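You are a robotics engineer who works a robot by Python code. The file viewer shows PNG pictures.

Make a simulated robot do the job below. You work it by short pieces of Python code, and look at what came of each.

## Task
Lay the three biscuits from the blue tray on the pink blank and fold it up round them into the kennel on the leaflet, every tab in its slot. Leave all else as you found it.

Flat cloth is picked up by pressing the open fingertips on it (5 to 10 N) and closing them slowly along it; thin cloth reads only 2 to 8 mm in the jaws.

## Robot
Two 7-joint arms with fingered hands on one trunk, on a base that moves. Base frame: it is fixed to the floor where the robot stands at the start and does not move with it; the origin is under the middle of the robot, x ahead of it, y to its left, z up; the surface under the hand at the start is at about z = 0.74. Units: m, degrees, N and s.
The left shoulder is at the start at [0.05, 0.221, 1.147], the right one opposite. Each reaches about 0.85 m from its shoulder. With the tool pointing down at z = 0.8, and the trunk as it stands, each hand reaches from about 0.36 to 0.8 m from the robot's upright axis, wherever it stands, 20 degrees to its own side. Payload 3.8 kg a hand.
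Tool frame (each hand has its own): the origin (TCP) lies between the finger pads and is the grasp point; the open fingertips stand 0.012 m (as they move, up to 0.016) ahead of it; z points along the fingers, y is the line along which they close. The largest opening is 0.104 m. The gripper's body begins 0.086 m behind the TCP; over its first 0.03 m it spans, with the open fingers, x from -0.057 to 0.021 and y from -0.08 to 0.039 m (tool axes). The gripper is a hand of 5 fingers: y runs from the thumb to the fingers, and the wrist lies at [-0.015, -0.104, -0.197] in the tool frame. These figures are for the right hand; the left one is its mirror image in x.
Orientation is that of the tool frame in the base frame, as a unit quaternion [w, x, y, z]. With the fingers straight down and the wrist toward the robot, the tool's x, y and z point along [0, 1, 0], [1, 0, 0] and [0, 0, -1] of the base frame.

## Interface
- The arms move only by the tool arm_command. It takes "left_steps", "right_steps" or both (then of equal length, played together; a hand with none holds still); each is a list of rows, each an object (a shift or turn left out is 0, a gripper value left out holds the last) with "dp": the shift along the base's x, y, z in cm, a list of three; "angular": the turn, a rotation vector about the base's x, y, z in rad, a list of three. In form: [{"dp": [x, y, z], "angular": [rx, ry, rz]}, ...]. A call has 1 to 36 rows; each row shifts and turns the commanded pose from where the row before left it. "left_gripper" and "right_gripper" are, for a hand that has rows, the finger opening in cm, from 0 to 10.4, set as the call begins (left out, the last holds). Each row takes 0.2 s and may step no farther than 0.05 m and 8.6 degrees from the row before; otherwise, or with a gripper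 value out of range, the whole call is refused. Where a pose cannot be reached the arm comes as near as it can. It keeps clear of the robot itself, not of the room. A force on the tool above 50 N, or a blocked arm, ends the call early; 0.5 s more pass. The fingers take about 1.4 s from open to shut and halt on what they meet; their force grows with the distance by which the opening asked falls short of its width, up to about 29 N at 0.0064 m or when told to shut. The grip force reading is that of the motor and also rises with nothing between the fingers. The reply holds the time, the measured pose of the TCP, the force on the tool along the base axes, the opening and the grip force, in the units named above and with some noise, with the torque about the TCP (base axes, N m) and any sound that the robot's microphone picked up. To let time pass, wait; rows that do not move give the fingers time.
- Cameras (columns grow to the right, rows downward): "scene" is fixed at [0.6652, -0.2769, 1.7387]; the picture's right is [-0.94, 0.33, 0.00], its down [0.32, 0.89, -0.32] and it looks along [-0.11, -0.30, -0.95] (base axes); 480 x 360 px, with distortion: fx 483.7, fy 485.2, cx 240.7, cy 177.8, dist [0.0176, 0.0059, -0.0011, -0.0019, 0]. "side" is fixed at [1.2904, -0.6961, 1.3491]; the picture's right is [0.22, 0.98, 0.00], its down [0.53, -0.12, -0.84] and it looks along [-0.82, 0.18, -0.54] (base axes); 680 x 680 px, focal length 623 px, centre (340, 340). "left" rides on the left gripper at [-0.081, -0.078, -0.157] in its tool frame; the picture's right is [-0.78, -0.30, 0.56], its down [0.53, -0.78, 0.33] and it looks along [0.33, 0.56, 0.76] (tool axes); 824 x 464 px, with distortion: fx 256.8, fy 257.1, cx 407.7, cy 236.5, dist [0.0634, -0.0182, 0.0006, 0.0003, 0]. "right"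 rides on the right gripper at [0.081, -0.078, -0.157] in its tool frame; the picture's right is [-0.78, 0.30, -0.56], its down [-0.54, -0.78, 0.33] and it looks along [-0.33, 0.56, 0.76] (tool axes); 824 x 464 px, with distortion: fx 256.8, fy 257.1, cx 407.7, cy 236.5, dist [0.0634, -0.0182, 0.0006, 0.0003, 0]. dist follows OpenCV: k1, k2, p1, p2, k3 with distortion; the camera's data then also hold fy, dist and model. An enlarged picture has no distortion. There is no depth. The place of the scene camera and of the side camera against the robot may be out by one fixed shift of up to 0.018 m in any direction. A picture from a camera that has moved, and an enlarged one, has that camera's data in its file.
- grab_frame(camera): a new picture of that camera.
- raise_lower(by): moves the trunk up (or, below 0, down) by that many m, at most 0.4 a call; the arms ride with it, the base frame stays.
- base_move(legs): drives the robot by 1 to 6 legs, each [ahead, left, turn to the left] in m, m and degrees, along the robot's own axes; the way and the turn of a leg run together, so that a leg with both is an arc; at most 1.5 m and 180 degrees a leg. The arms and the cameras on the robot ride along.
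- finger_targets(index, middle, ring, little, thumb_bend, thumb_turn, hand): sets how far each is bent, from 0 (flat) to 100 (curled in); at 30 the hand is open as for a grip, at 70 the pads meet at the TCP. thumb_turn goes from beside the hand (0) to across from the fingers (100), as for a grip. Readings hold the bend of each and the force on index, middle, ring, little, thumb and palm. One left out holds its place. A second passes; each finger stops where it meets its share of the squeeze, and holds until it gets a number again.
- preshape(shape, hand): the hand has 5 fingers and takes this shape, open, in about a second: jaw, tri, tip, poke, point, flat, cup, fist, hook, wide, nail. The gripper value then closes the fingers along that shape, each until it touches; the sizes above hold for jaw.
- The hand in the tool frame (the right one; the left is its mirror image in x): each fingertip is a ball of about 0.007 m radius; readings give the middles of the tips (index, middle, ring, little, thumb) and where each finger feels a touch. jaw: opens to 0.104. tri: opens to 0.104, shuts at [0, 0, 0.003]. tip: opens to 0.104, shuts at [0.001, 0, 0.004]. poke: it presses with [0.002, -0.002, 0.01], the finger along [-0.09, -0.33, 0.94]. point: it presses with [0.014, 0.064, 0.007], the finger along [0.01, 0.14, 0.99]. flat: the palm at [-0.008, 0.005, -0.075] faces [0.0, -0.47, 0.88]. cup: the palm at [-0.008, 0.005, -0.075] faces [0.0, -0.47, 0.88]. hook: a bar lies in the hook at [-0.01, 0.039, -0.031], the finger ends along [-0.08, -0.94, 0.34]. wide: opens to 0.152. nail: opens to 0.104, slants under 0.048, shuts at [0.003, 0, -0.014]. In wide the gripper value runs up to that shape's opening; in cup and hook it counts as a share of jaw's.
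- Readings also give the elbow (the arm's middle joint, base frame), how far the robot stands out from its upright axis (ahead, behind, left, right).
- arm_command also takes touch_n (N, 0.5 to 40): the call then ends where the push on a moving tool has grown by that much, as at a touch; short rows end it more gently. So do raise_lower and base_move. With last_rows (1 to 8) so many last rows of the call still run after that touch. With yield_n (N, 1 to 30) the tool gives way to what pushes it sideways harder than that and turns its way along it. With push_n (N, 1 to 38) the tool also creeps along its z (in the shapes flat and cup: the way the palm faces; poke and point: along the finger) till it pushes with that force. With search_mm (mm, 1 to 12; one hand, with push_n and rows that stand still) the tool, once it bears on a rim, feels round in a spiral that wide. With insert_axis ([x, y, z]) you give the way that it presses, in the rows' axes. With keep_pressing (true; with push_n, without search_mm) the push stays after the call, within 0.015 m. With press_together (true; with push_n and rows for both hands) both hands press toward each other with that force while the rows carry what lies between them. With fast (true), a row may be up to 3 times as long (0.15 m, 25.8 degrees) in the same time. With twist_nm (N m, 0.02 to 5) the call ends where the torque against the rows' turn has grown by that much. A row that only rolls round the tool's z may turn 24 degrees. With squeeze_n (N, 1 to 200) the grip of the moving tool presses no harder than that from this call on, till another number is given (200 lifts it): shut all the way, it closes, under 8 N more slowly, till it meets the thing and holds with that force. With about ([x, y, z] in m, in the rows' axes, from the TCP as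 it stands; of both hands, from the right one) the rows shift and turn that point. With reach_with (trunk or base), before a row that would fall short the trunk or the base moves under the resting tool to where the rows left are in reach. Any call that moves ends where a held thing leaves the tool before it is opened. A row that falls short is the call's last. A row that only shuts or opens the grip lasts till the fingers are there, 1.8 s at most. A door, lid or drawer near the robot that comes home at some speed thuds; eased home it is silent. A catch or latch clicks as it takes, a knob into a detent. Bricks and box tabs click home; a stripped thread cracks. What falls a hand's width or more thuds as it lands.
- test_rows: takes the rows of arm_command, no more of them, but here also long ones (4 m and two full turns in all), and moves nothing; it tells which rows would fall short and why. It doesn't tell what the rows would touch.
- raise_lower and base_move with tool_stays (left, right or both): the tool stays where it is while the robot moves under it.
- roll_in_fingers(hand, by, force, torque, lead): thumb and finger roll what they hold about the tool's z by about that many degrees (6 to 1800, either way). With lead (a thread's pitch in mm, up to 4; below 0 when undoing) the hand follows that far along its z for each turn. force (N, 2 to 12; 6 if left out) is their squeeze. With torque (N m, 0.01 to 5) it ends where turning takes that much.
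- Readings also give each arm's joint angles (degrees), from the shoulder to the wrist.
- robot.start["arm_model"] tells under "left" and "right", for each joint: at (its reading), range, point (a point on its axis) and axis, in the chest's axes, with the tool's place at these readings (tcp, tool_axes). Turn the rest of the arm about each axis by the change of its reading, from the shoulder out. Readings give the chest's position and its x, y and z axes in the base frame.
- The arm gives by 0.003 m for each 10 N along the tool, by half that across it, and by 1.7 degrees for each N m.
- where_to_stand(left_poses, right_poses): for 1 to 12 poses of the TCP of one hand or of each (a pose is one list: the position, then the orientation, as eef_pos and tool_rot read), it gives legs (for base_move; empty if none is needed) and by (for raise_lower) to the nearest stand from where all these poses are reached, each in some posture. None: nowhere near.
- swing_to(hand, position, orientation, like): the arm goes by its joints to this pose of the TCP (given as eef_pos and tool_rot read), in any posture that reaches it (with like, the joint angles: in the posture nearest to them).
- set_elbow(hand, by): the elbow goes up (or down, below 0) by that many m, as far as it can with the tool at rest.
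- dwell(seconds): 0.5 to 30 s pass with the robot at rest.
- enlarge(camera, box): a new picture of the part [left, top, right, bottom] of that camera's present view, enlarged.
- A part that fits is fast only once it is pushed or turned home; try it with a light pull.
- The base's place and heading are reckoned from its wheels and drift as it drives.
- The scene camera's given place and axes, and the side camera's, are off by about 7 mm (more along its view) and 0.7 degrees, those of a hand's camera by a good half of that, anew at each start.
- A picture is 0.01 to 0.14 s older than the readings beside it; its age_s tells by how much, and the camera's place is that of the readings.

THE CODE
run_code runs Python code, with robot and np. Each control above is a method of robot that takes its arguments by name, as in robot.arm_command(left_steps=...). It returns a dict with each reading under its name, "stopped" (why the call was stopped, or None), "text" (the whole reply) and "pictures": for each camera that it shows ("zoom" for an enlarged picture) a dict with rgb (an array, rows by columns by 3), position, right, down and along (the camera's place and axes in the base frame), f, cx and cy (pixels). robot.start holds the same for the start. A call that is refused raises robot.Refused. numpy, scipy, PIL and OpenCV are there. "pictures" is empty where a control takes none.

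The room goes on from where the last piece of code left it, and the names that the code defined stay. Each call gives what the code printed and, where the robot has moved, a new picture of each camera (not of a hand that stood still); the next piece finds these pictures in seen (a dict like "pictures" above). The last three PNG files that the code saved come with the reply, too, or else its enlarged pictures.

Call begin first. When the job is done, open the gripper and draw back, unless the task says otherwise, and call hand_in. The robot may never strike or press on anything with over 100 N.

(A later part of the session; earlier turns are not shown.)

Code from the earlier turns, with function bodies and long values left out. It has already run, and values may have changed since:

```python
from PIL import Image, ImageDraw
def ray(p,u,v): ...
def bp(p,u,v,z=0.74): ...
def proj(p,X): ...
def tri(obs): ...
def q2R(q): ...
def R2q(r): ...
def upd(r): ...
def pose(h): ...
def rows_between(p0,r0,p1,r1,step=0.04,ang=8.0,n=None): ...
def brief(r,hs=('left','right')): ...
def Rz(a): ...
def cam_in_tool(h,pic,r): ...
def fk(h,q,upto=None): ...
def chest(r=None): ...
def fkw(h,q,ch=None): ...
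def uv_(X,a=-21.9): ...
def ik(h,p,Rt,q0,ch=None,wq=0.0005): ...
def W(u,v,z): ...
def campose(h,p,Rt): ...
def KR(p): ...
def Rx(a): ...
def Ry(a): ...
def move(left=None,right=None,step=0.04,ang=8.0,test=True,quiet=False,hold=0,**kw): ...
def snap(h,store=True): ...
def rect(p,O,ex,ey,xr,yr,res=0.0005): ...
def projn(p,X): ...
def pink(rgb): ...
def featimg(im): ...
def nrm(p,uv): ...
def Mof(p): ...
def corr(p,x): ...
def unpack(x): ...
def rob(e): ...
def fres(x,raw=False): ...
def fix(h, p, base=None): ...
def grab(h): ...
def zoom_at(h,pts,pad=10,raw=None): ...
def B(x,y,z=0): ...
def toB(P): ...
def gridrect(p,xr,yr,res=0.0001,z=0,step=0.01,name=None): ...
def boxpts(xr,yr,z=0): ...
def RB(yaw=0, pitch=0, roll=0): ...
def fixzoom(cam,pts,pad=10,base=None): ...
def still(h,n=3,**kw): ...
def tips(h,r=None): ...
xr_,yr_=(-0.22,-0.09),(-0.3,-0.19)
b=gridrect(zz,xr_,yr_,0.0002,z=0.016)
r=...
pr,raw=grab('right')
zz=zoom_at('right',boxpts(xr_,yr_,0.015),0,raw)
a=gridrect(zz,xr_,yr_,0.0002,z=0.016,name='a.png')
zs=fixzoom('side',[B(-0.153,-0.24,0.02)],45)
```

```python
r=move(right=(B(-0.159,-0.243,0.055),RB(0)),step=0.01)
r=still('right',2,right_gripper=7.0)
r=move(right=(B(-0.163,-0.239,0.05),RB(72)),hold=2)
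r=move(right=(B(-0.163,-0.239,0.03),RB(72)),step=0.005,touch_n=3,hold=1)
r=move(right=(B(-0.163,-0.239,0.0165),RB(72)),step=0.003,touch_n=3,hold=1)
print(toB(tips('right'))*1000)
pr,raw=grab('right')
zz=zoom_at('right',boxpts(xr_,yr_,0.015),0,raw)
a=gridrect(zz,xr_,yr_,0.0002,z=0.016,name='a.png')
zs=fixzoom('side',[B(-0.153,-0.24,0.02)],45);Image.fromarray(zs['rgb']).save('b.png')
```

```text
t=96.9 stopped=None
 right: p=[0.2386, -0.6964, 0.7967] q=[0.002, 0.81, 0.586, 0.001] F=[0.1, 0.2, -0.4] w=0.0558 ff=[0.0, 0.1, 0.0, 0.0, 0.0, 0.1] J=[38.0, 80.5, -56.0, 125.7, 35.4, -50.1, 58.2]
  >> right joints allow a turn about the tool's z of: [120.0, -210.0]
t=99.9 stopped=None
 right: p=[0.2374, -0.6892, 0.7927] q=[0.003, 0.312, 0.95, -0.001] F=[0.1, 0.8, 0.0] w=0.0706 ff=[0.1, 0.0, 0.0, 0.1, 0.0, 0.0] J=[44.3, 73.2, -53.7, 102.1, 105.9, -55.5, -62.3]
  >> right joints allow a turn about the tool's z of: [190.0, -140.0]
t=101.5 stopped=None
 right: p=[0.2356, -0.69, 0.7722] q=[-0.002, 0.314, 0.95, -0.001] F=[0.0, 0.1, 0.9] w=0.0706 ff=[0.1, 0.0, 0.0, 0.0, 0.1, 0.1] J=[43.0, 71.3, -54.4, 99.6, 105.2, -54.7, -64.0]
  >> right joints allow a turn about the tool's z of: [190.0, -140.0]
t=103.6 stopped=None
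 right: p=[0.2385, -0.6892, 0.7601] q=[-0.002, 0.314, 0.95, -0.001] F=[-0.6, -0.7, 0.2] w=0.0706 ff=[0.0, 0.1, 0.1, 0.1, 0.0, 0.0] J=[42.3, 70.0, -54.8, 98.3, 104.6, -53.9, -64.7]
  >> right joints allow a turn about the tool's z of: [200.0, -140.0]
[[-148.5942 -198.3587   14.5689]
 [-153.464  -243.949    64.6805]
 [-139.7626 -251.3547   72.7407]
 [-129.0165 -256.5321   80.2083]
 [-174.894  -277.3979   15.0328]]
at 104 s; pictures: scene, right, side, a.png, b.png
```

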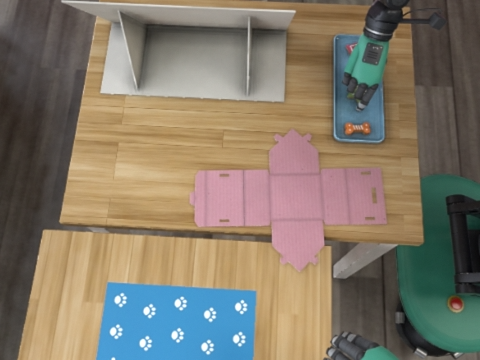

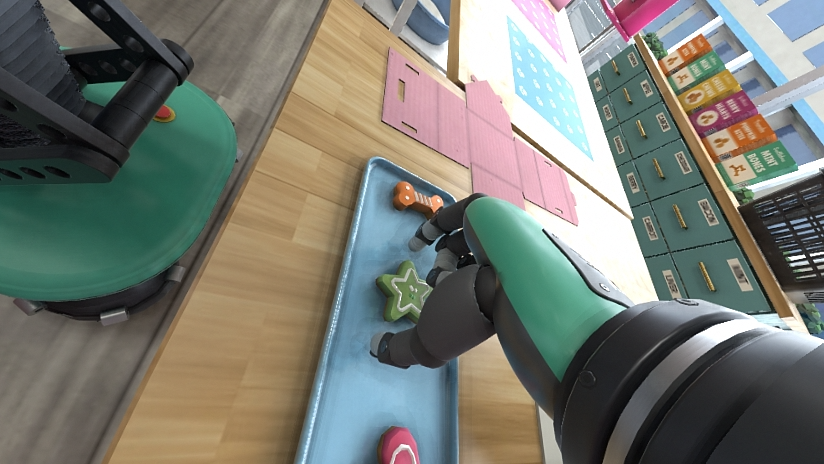

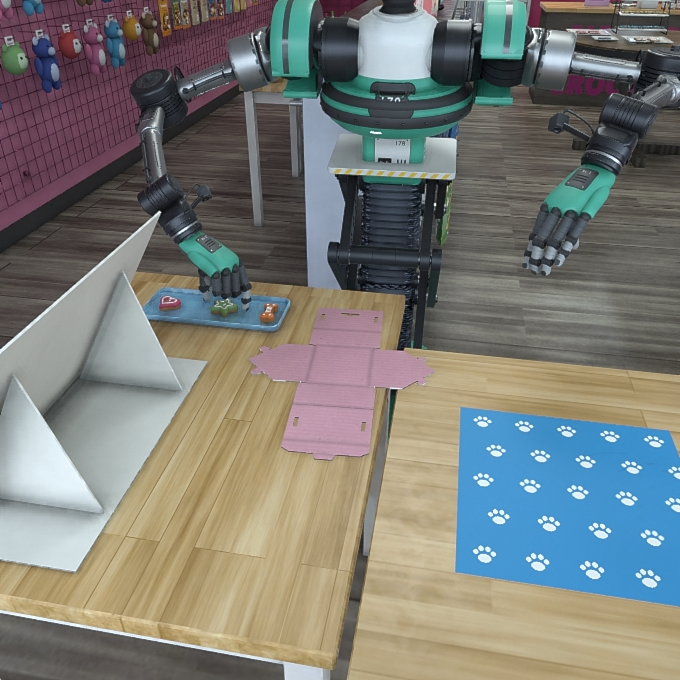

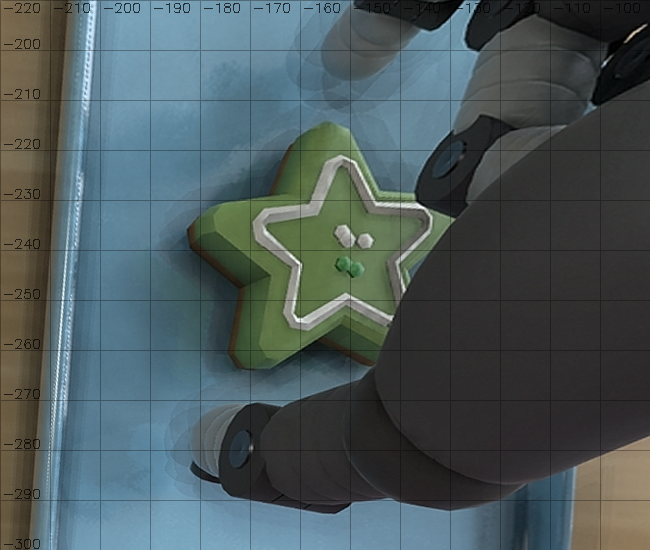

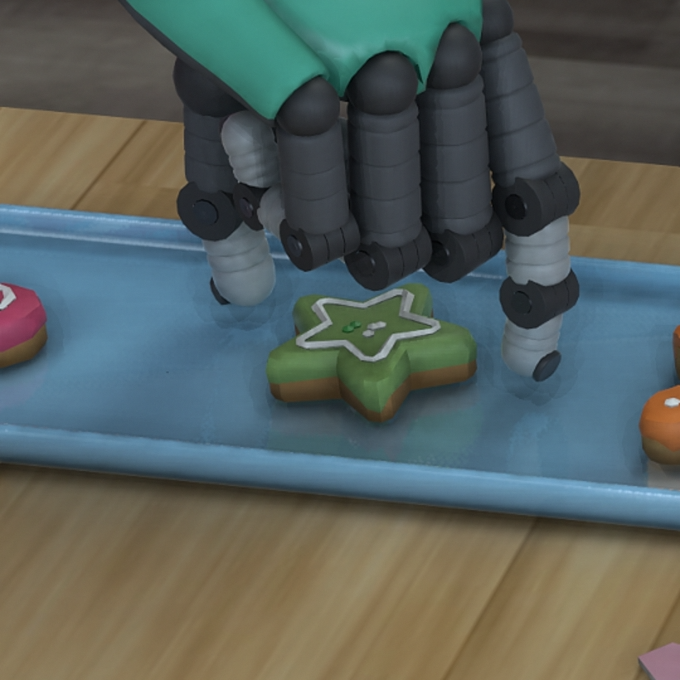

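```python
for i in range(3):
    r=upd(robot.dwell(seconds=0.5));print(toB(r['right_eef_pos'])*1000,r['chest position'])
r=upd(robot.arm_command(right_steps=[{'dp':[0,0,-0.1]}]*3+[{'dp':[0,0,0]}]*2,touch_n=3));print(r['stopped'],toB(r['right_eef_pos'])*1000)
r=still('right',6,right_gripper=0,squeeze_n=4);brief(r,('right',));print(r['right_fingertips'],r['right_grasp_force'])
```

```text
[-161.3686 -237.5391   18.3   ] [-0.0653, -0.278, 1.1517]
[-161.4002 -237.4443   18.2   ] [-0.0653, -0.278, 1.1517]
[-161.4002 -237.4443   18.2   ] [-0.0653, -0.278, 1.1517]
None [-162.1906 -238.2351   14.5   ]
t=108.7 stopped=None
 right: p=[0.2379, -0.6898, 0.7561] q=[-0.002, 0.314, 0.95, -0.001] F=[0.7, -0.3, 0.1] w=0.0279 ff=[3.9, 0.1, 0.0, 0.1, 3.4, 0.0] J=[44.0, 70.3, -57.2, 97.9, 105.5, -53.1, -65.4]
  >> right joints allow a turn about the tool's z of: [30.0, -140.0]
[[0.0006, 0.0196, 0.0043], [-0.0092, -0.0036, -0.0497], [-0.0245, -0.0072, -0.0584], [-0.0362, -0.0079, -0.0654], [-0.0002, -0.0237, 0.0034]] 3.4
at 109 s; pictures: scene, right, side
```

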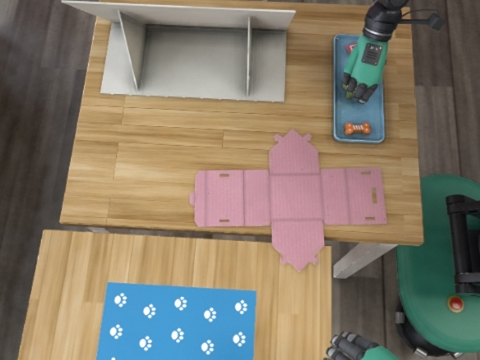

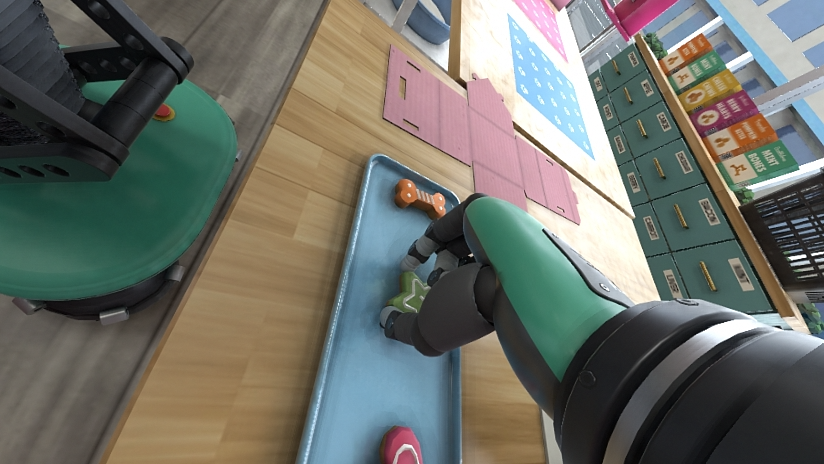

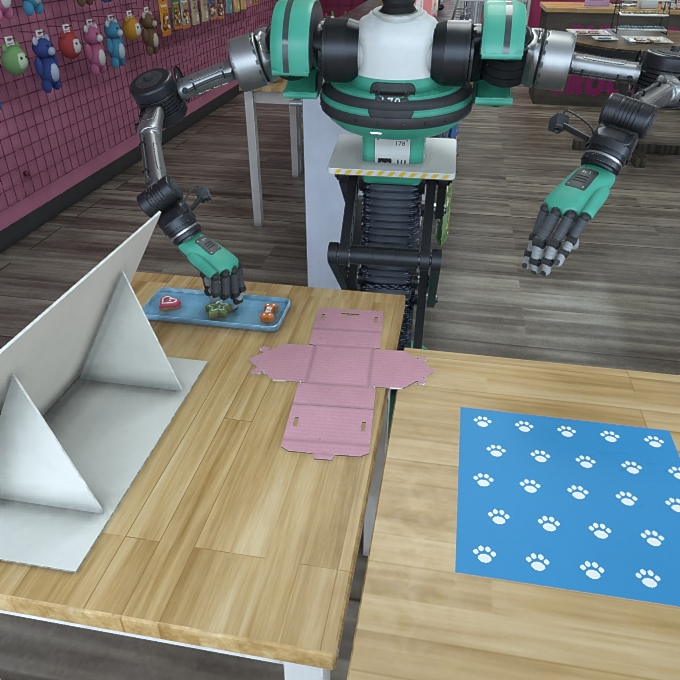

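```python
pr,raw=grab('right')
zz=zoom_at('right',boxpts(xr_,yr_,0.015),0,raw)
a=gridrect(zz,xr_,yr_,0.0002,z=0.016,name='a.png')
print(toB(tips('right'))*1000)
zs=fixzoom('side',[B(-0.153,-0.24,0.02)],45);Image.fromarray(zs['rgb']).save('b.png')
```

```text
[[-156.5208 -219.5882    9.7402]
 [-154.211  -244.5773   63.7817]
 [-140.7562 -252.7422   72.4445]
 [-129.8271 -257.0341   79.4096]
 [-169.2307 -260.9855   10.7741]]
at 109 s; pictures: a.png, b.png
```

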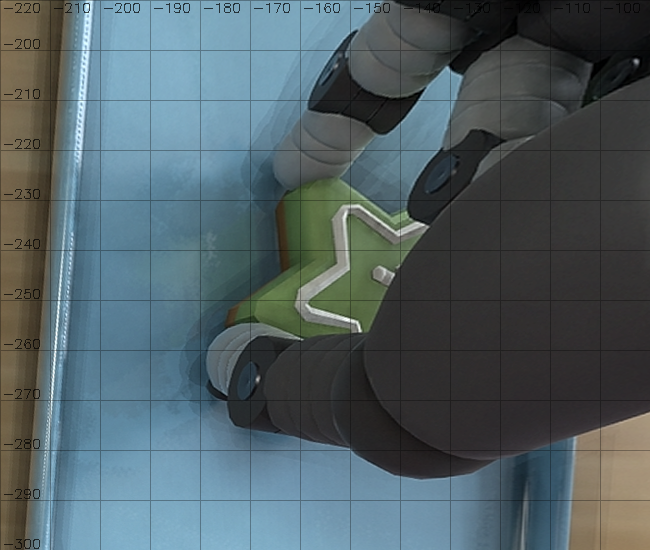

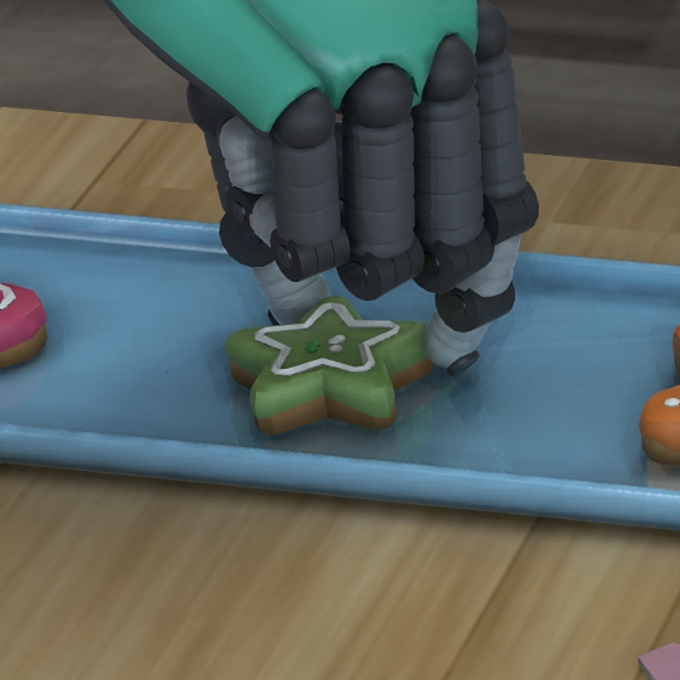

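```python
r=upd(robot.arm_command(right_steps=[{'dp':[0,0,0.3]}]*4+[{'dp':[0,0,0]}]*3));brief(r,('right',))
zs=fixzoom('side',[B(-0.153,-0.24,0.02)],45);Image.fromarray(zs['rgb']).save('b.png')
```

```text
t=109.9 stopped=stopped in row 4 (right hand): the held thing left the tool; the commanded pose is now the measured one
 right: p=[0.2388, -0.689, 0.7627] q=[-0.002, 0.314, 0.95, -0.001] F=[-0.9, -0.4, 0.3] w=0.0125 ff=[0.0, 0.1, 0.1, 0.0, 0.1, 0.0] J=[44.3, 70.7, -56.7, 98.6, 105.5, -53.6, -64.7]
  >> right joints allow a turn about the tool's z of: [200.0, -140.0] | stopped in row 4 (right hand): the held thing left the tool; the commanded pose is now the measured one
at 110 s; pictures: scene, right, side, b.png
```

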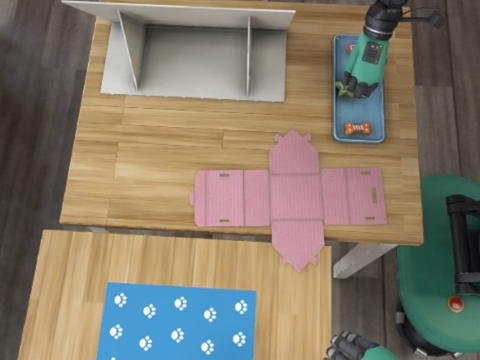

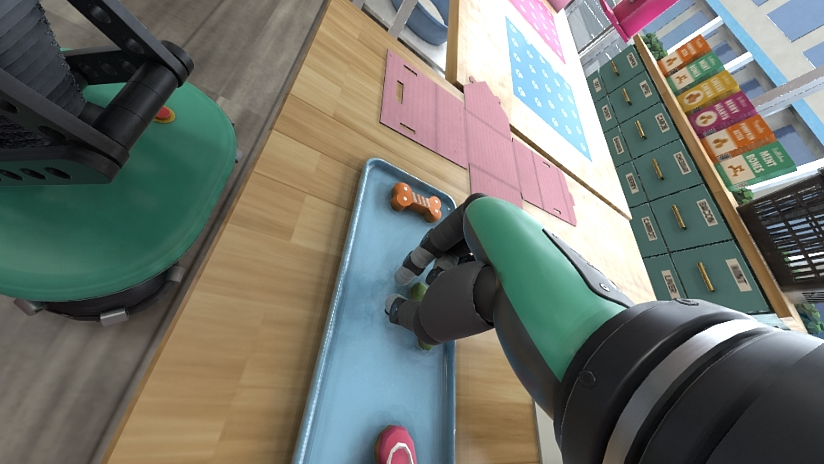

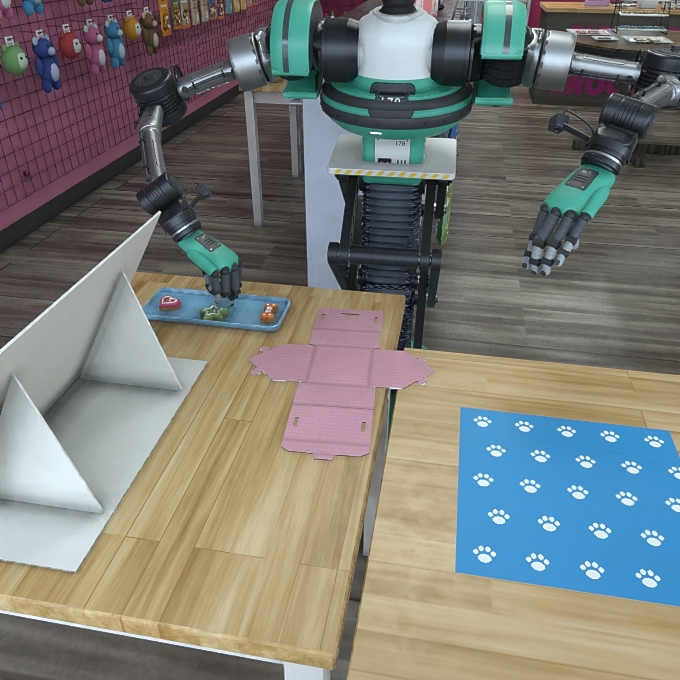

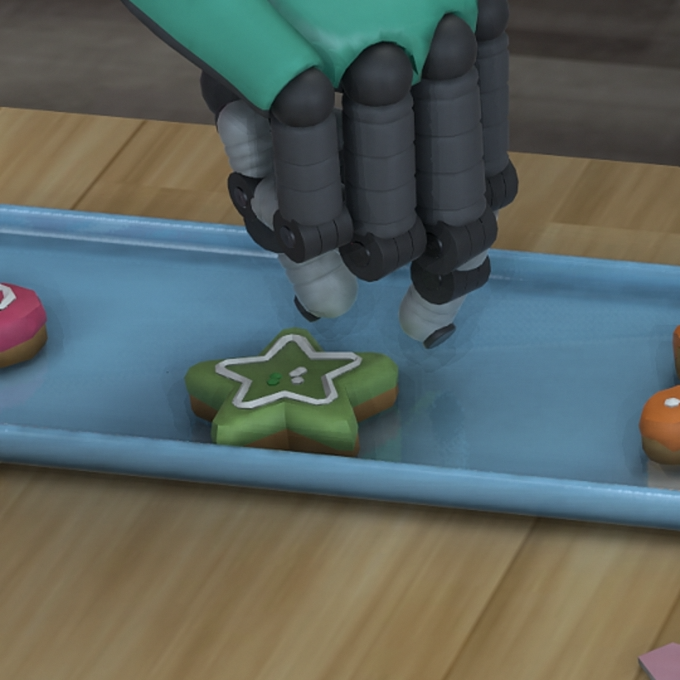

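```python
r=move(right=(B(-0.15,-0.25,0.06),RB(72)),step=0.01)
r=still('right',2,right_gripper=6.0,squeeze_n=200)
r=move(right=(B(-0.10,-0.29,0.09),RB(30)),hold=2)
pr,raw=grab('right')
xr_,yr_=(-0.2,-0.08),(-0.39,-0.11)
zz=zoom_at('right',boxpts(xr_,yr_,0.015),0,raw)
a=gridrect(zz,xr_,yr_,0.00025,z=0.014,name='a.png')
```

```text
t=111.6 stopped=None
 right: p=[0.2456, -0.7045, 0.8022] q=[-0.001, 0.314, 0.95, -0.001] F=[0.2, 0.6, 0.2] w=0.0 ff=[0.1, 0.0, 0.0, 0.0, 0.1, 0.1] J=[47.3, 72.1, -54.0, 98.5, 107.3, -58.9, -63.7]
  >> right joints allow a turn about the tool's z of: [200.0, -130.0]
t=114.6 stopped=None
 right: p=[0.2798, -0.7584, 0.8338] q=[0.002, 0.632, 0.775, 0.001] F=[0.2, 0.9, -0.8] w=0.0606 ff=[0.1, 0.0, 0.0, 0.0, 0.1, 0.0] J=[48.4, 77.6, -53.6, 104.3, 84.5, -43.4, -11.6]
  >> right joints allow a turn about the tool's z of: [170.0, -160.0]
at 115 s; pictures: scene, right, side, a.png
```

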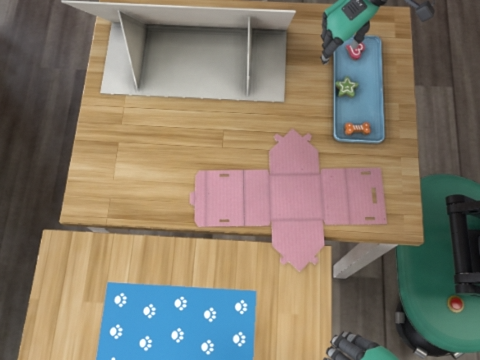

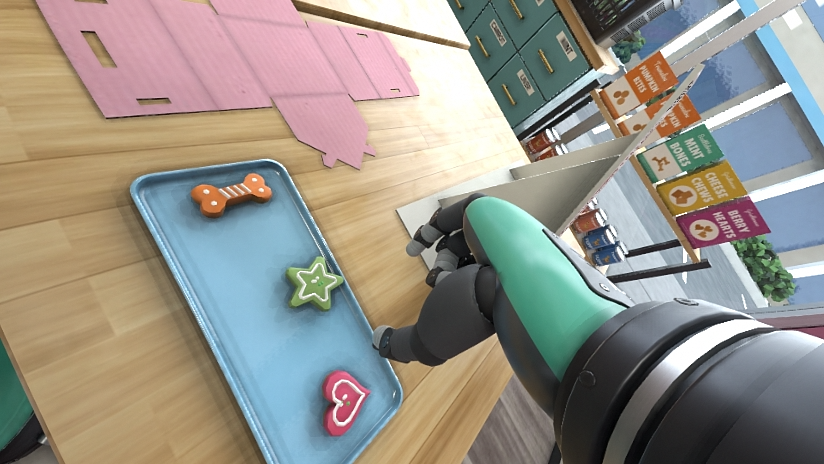

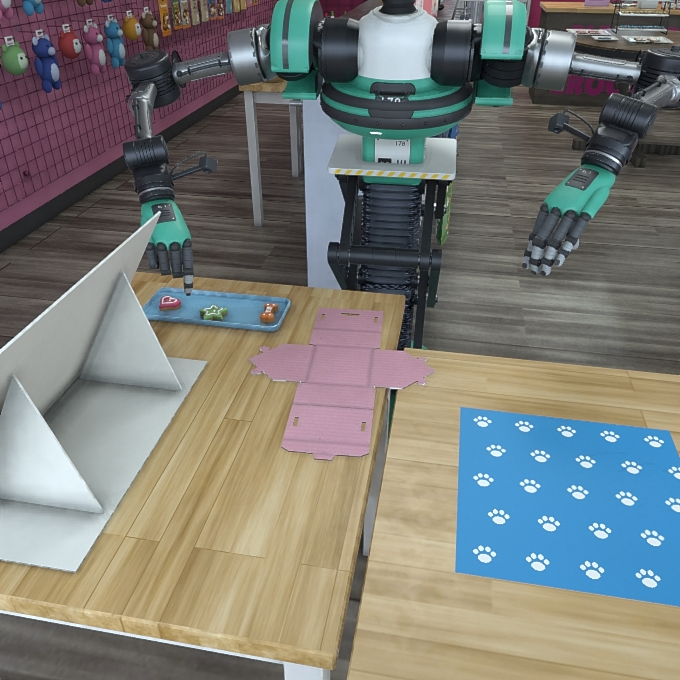

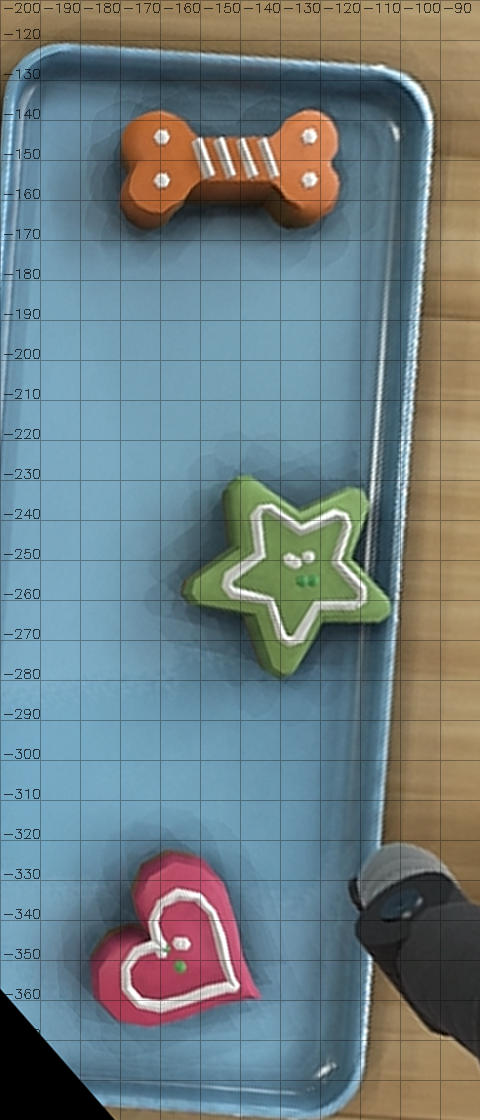

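```python
r=still('right',2,right_gripper=5.0)
r=move(right=(B(-0.133,-0.250,0.05),RB(65)),hold=1)
r=move(right=(B(-0.133,-0.250,0.032),RB(65)),step=0.005,hold=1)
r=move(right=(B(-0.133,-0.250,0.0145),RB(65)),step=0.003,touch_n=3,hold=1)
print(toB(tips('right'))*1000)
if r['stopped'] is None:
    r=still('right',6,right_gripper=0,squeeze_n=4);brief(r,('right',));print(r['right_fingertips'],r['right_grasp_force'])
zs=fixzoom('side',[B(-0.14,-0.25,0.02)],45);Image.fromarray(zs['rgb']).save('b.png')
```

```text
t=117.1 stopped=None
 right: p=[0.2618, -0.7105, 0.7915] q=[0.002, 0.369, 0.93, -0.001] F=[0.4, -0.8, 0.5] w=0.0483 ff=[0.0, 0.1, 0.0, 0.0, 0.0, 0.1] J=[48.0, 70.6, -55.6, 96.9, 104.4, -54.1, -57.7]
  >> right joints allow a turn about the tool's z of: [190.0, -140.0]
t=118.2 stopped=None
 right: p=[0.2623, -0.7102, 0.7728] q=[-0.002, 0.369, 0.929, -0.001] F=[0.4, 0.1, -0.2] w=0.0483 ff=[0.0, 0.1, 0.0, 0.0, 0.1, 0.1] J=[46.8, 69.0, -56.2, 94.9, 104.0, -53.3, -58.9]
  >> right joints allow a turn about the tool's z of: [200.0, -140.0]
t=119.8 stopped=None
 right: p=[0.2623, -0.7102, 0.7573] q=[0.0, 0.372, 0.928, 0.001] F=[0.5, -0.3, -0.4] w=0.0483 ff=[0.0, 0.0, 0.1, 0.0, 0.0, 0.0] J=[45.4, 67.9, -56.4, 93.4, 104.0, -51.6, -60.5]
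  >> right joints allow a turn about the tool's z of: [200.0, -130.0]
[[-118.6102 -220.9325   12.1597]
 [-127.0331 -257.4171   62.386 ]
 [-112.5896 -266.8953   70.4688]
 [-103.4131 -273.0029   76.8577]
 [-146.5109 -279.4194   12.2396]]
t=121.6 stopped=None
 right: p=[0.2622, -0.7104, 0.7575] q=[0.0, 0.372, 0.928, 0.001] F=[0.6, -0.1, 0.1] w=0.0402 ff=[3.5, 0.0, 0.0, 0.0, 3.5, 0.0] J=[45.4, 67.9, -56.4, 93.4, 104.0, -51.6, -60.5]
  >> right joints allow a turn about the tool's z of: [200.0, -130.0]
[[-0.0007, 0.0263, 0.0039], [-0.0082, -0.0038, -0.055], [-0.0256, -0.0054, -0.062], [-0.0359, -0.0067, -0.067], [0.0004, -0.0266, 0.0029]] 3.9
at 122 s; pictures: scene, right, side, b.png
```

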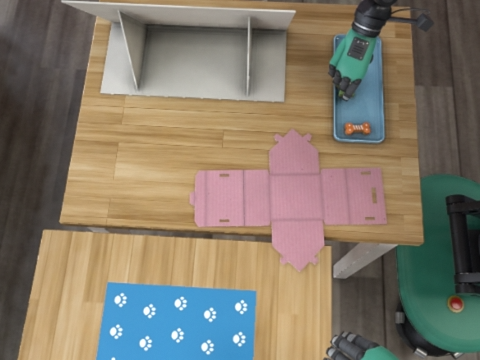

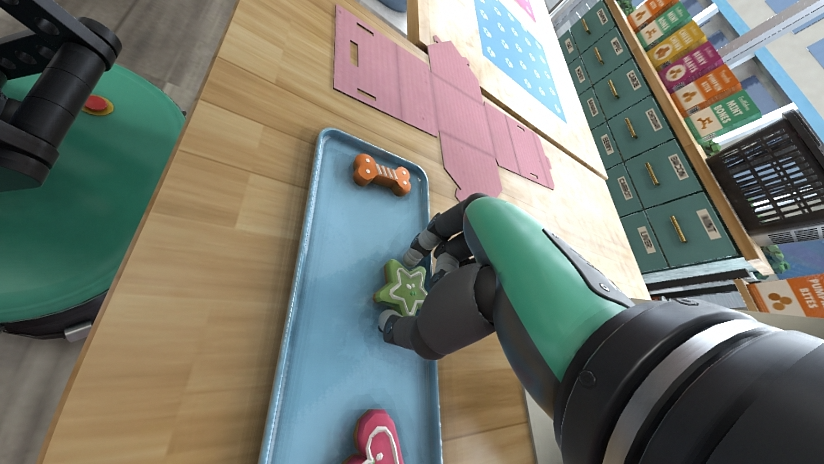

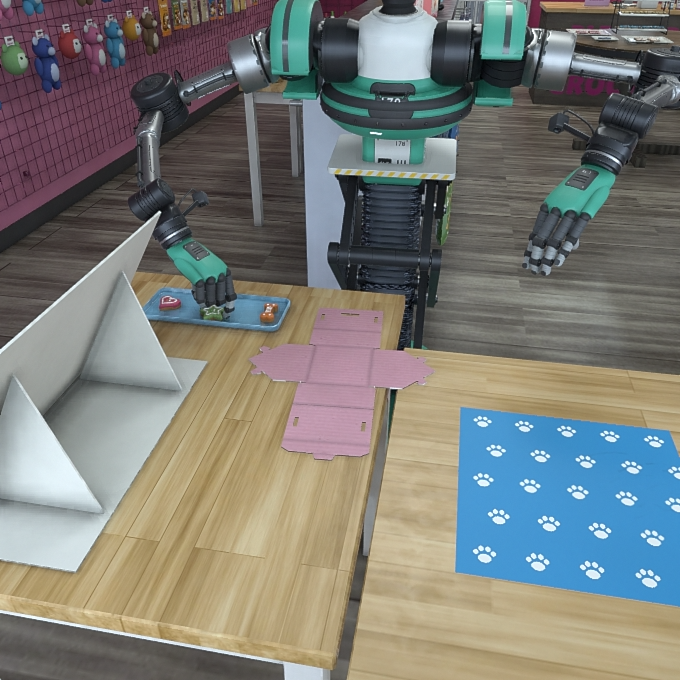

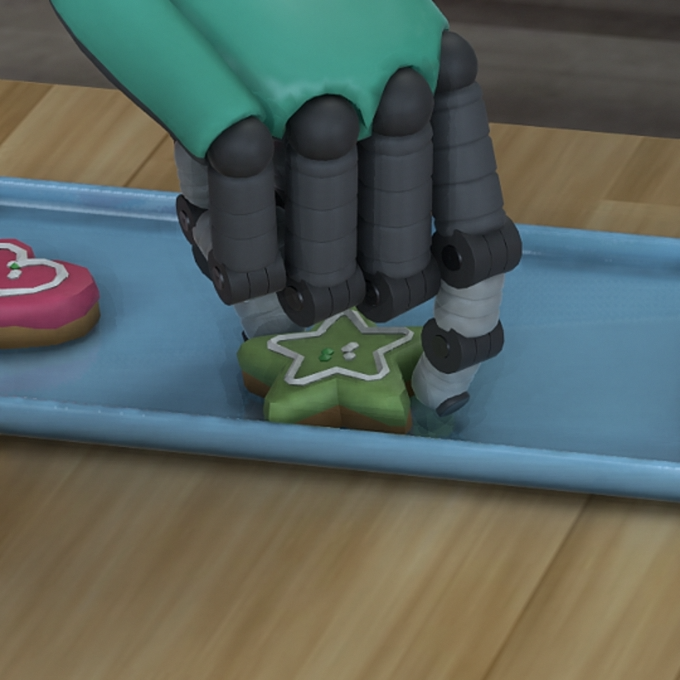

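```python
r=upd(robot.arm_command(right_steps=[{'dp':[0,0,0.3]}]*4+[{'dp':[0,0,0.6]}]*3+[{'dp':[0,0,0]}]*3));brief(r,('right',))
zs=fixzoom('side',[B(-0.14,-0.25,0.03)],45);Image.fromarray(zs['rgb']).save('b.png')
pr,raw=grab('right')
xr_,yr_=(-0.18,-0.08),(-0.30,-0.2)
zz=zoom_at('right',boxpts(xr_,yr_,0.044),0,raw)
a=gridrect(zz,xr_,yr_,0.0002,z=0.044,name='a.png');print(toB(r['right_eef_pos']))
```

```text
t=123.7 stopped=None
 right: p=[0.2618, -0.71, 0.7852] q=[0.0, 0.372, 0.928, 0.001] F=[0.2, -0.4, -0.9] w=0.0402 ff=[3.5, 0.0, 0.0, 0.1, 3.5, 0.0] J=[46.8, 70.2, -54.9, 96.5, 104.3, -53.9, -57.8]
  >> right joints allow a turn about the tool's z of: [190.0, -140.0]
[-0.133  -0.25    0.0432]
at 124 s; pictures: scene, right, side, b.png, a.png
```

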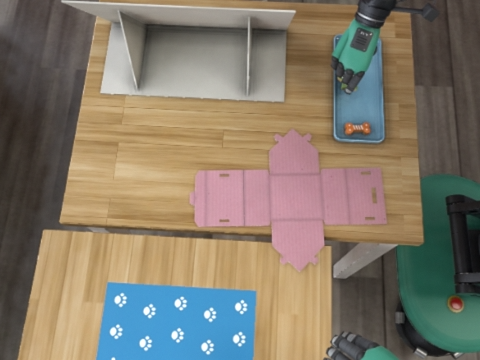

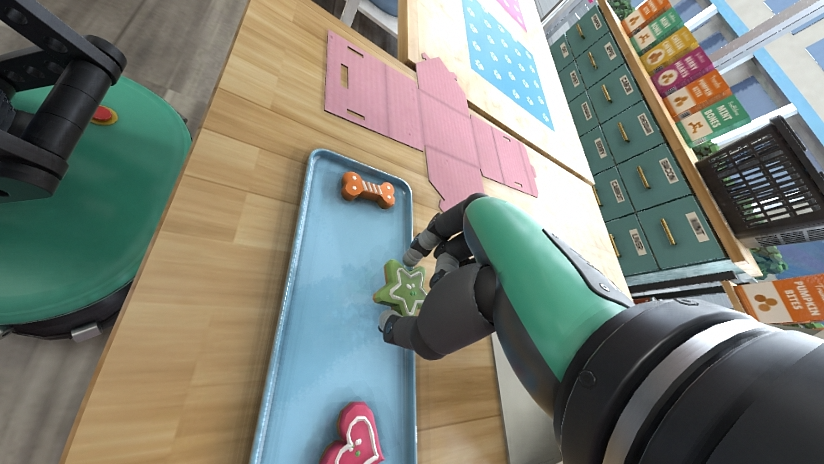

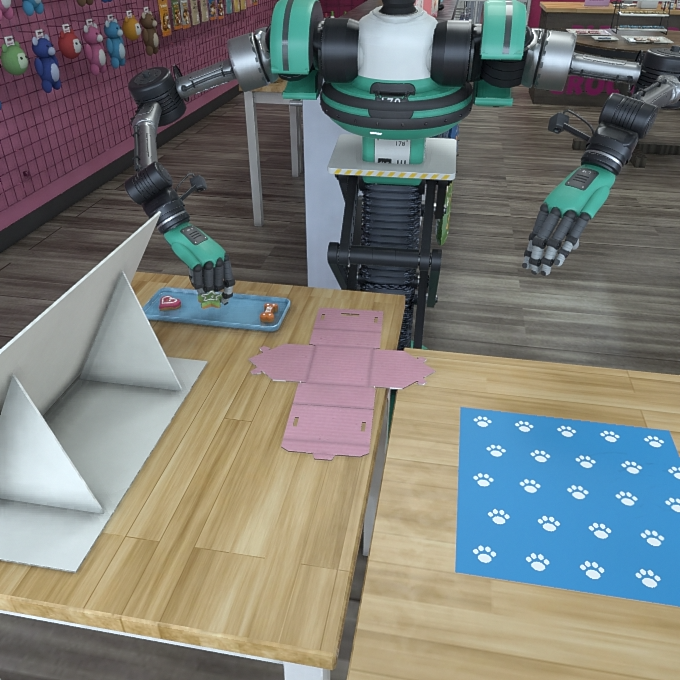

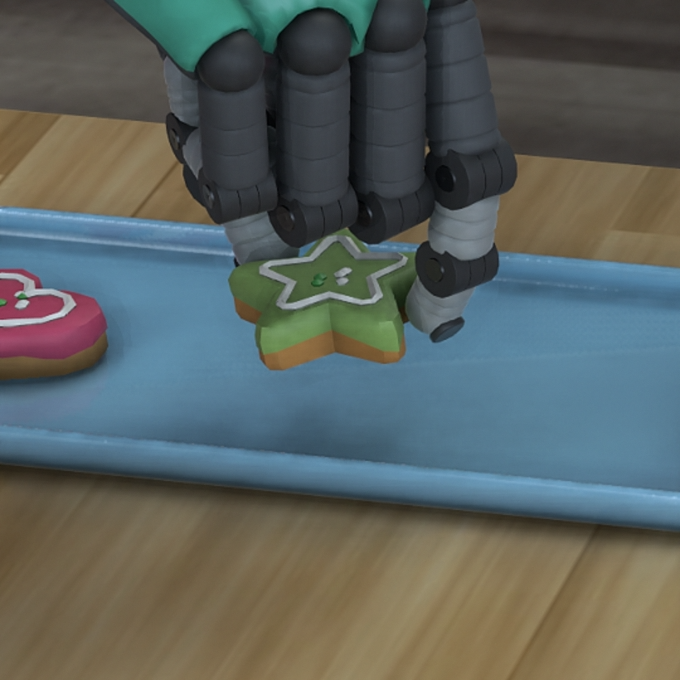

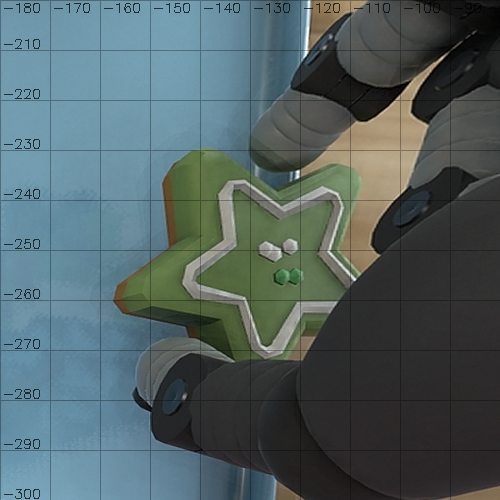

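```python
r=move(right=(B(-0.029,0.021,0.04),RB(73)),step=0.02,hold=1)
r=move(right=(B(-0.029,0.021,0.022),RB(73)),step=0.005,hold=1)
r=move(right=(B(-0.029,0.021,0.008),RB(73)),step=0.001,touch_n=1.8,hold=1);print(toB(r['right_eef_pos']))
```

```text
t=127.3 stopped=None
 right: p=[0.4454, -0.487, 0.7834] q=[0.0, 0.306, 0.952, 0.0] F=[-0.2, 0.2, 0.0] w=0.0402 ff=[3.4, 0.1, 0.0, 0.0, 3.4, 0.1] J=[64.9, 24.1, -66.0, 72.0, 81.8, -58.5, -40.4]
  >> right joints allow a turn about the tool's z of: [170.0, -50.0]
t=128.3 stopped=None
 right: p=[0.4475, -0.485, 0.763] q=[0.0, 0.302, 0.953, 0.0] F=[0.5, 0.2, -0.4] w=0.0402 ff=[3.4, 0.0, 0.0, 0.0, 3.5, 0.0] J=[63.6, 22.5, -66.1, 68.8, 82.0, -57.3, -43.3]
  >> right joints allow a turn about the tool's z of: [160.0, -40.0]
t=131.7 stopped=stopped in row 14 (right hand): the force on the tool changed by as much as was asked; the commanded pose now lies on the row's line, as far along as the tool got
 right: p=[0.4457, -0.4865, 0.755] q=[0.0, 0.305, 0.952, 0.0] F=[-0.6, 0.3, 1.6] w=0.0381 ff=[3.8, 0.0, 0.0, 0.0, 3.6, 0.1] J=[62.8, 22.4, -66.1, 68.1, 81.6, -56.5, -43.7]
  >> right joints allow a turn about the tool's z of: [160.0, -40.0] | stopped in row 14 (right hand): the force on the tool changed by as much as was asked; the commanded pose now lies on the row's line, as far along as the tool got
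[-0.0293  0.0202  0.013 ]
at 132 s; pictures: scene, right, side
```

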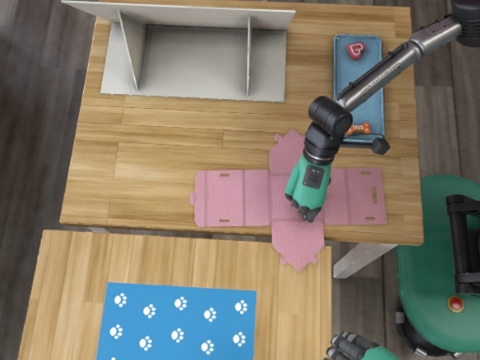

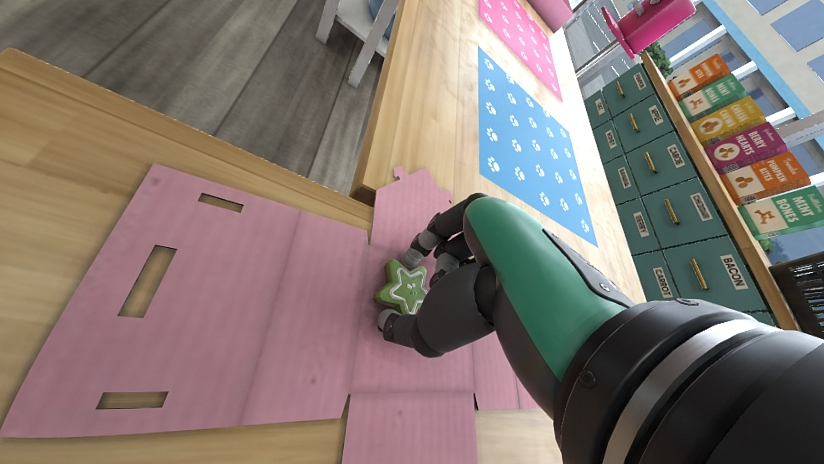

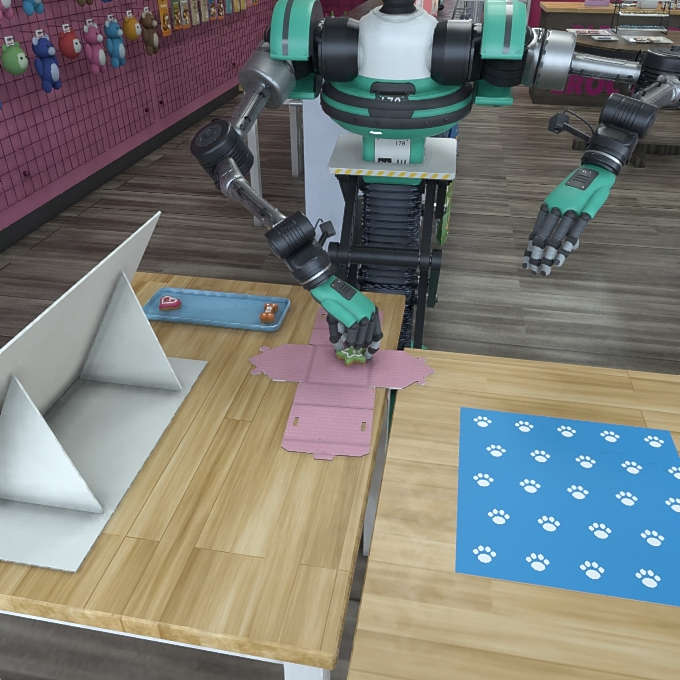

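```python
r=still('right',4,right_gripper=5.0,squeeze_n=200)
r=move(right=(B(-0.029,0.021,0.06),RB(73)),step=0.01,quiet=True)
r=move(right=(B(-0.15,-0.2,0.07),RB(30)),quiet=True)
r=move(right=(B(-0.158,-0.3495,0.05),RB(18)),hold=1)
r=move(right=(B(-0.158,-0.3495,0.032),RB(18)),step=0.005,hold=1)
r=move(right=(B(-0.158,-0.3495,0.0140),RB(18)),step=0.003,touch_n=3,hold=1)
print(toB(tips('right'))*1000)
if r['stopped'] is None:
    r=still('right',6,right_gripper=0,squeeze_n=4);brief(r,('right',));print(r['right_fingertips'],r['right_grasp_force'])
zs=fixzoom('side',[B(-0.158,-0.35,0.02)],45);Image.fromarray(zs['rgb']).save('b.png')
pr,raw=grab('right')
xr_,yr_=(-0.21,-0.11),(-0.40,-0.3)
zz=zoom_at('right',boxpts(xr_,yr_,0.014),0,raw)
a=gridrect(zz,xr_,yr_,0.0002,z=0.014,name='a.png');print(toB(r['right_eef_pos']))
```

```text
t=139.3 stopped=None
 right: p=[0.2071, -0.7943, 0.7889] q=[0.0, 0.71, 0.704, -0.001] F=[1.1, -0.8, -0.4] w=0.0497 ff=[0.0, 0.1, 0.1, 0.0, 0.1, 0.0] J=[38.1, 91.0, -57.9, 109.8, 79.4, -26.5, 1.8]
  >> right joints allow a turn about the tool's z of: [0.0, 0.0]
t=140.4 stopped=None
 right: p=[0.2068, -0.7967, 0.776] q=[0.0, 0.71, 0.704, -0.001] F=[-0.6, 1.3, 1.2] w=0.0497 ff=[0.0, 0.0, 0.1, 0.0, 0.0, 0.1] J=[37.3, 89.3, -58.4, 107.9, 79.0, -25.5, 1.0]
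  >> right joints allow a turn about the tool's z of: [0.0, 0.0]
t=142.6 stopped=stopped in row 8 (right hand): the force on the tool changed by as much as was asked; the commanded pose now lies on the row's line, as far along as the tool got
 right: p=[0.2063, -0.796, 0.7568] q=[0.0, 0.71, 0.704, -0.001] F=[-0.5, 0.6, 2.2] w=0.0498 ff=[1.9, 0.0, 0.1, 0.1, 0.0, 0.0] J=[36.2, 86.9, -59.2, 105.6, 77.2, -24.1, 1.0]
  >> right joints allow a turn about the tool's z of: [0.0, 0.0] | stopped in row 8 (right hand): the force on the tool changed by as much as was asked; the commanded pose now lies on the row's line, as far along as the tool got
[[-127.1085 -339.3119   10.6542]
 [-160.0093 -357.8912   62.4172]
 [-157.0144 -375.201    69.7454]
 [-155.6158 -386.6163   76.6645]
 [-190.2288 -358.618    12.3456]]
[-0.1584 -0.3491  0.0148]
at 143 s; pictures: scene, right, side, b.png, a.png
```

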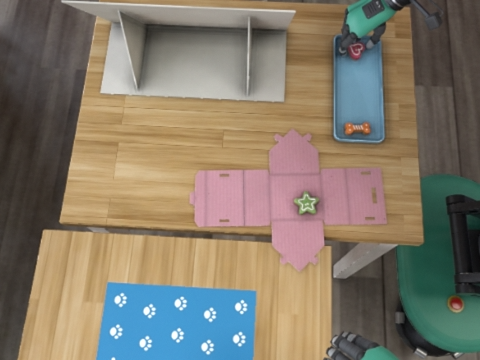

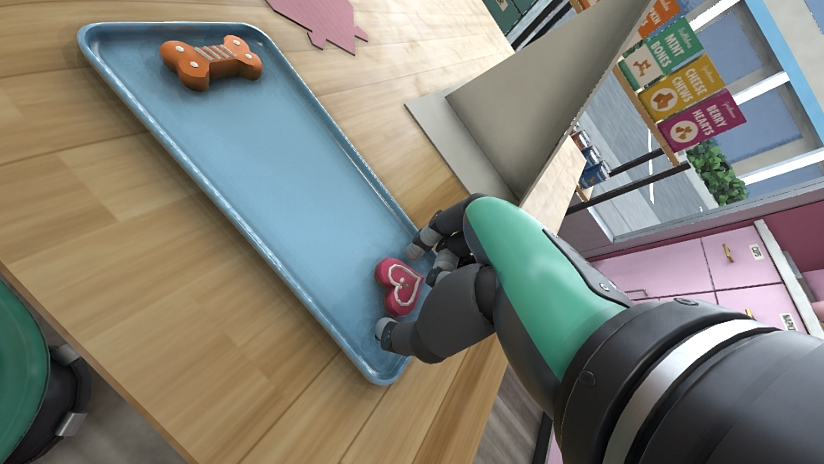

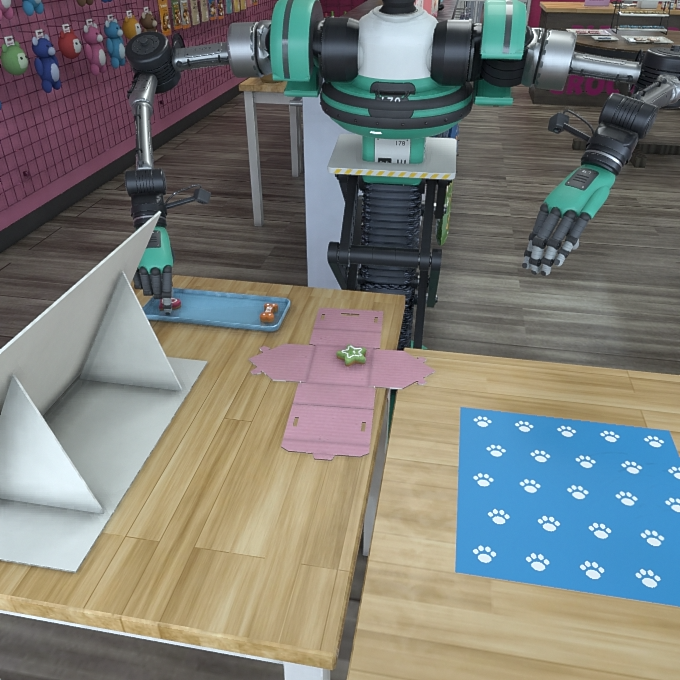

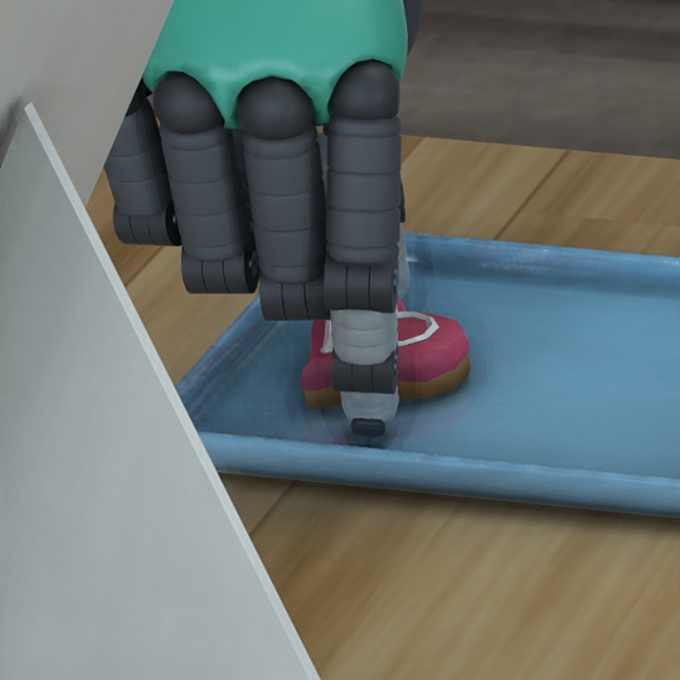

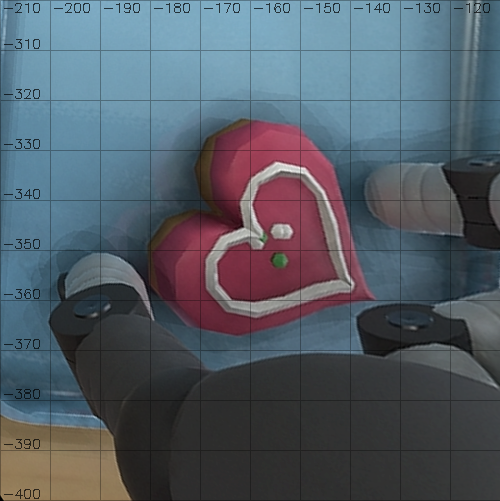

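```python
r=upd(robot.arm_command(right_steps=[{'dp':[0,0,0.1]}]+[{'dp':[0,0,0]}]*2))
r=still('right',6,right_gripper=0,squeeze_n=4);brief(r,('right',))
r=upd(robot.arm_command(right_steps=[{'dp':[0,0,0.3]}]*4+[{'dp':[0,0,0.6]}]*3+[{'dp':[0,0,0]}]*3));brief(r,('right',))
zs=fixzoom('side',[B(-0.158,-0.35,0.03)],45);Image.fromarray(zs['rgb']).save('b.png')
pr,raw=grab('right')
zz=zoom_at('right',boxpts(xr_,yr_,0.044),0,raw)
a=gridrect(zz,xr_,yr_,0.0002,z=0.043,name='a.png');print(toB(r['right_eef_pos']))
```

```text
t=145.4 stopped=None
 right: p=[0.2076, -0.7964, 0.7567] q=[0.0, 0.71, 0.704, -0.001] F=[0.3, -0.6, 0.9] w=0.0363 ff=[3.1, 0.0, 0.0, 0.0, 3.0, 0.0] J=[36.2, 87.1, -59.1, 105.7, 77.2, -24.1, 1.1]
  >> right joints allow a turn about the tool's z of: [0.0, 0.0]
t=147.5 stopped=None
 right: p=[0.2065, -0.7971, 0.7868] q=[0.0, 0.71, 0.704, -0.001] F=[-0.3, -1.1, 0.5] w=0.0363 ff=[3.3, 0.0, 0.0, 0.0, 3.2, 0.1] J=[37.5, 90.5, -57.3, 108.8, 80.3, -26.5, 0.6]
  >> right joints allow a turn about the tool's z of: [0.0, 0.0]
[-0.1579 -0.3501  0.0448]
at 148 s; pictures: scene, right, side, b.png, a.png
```

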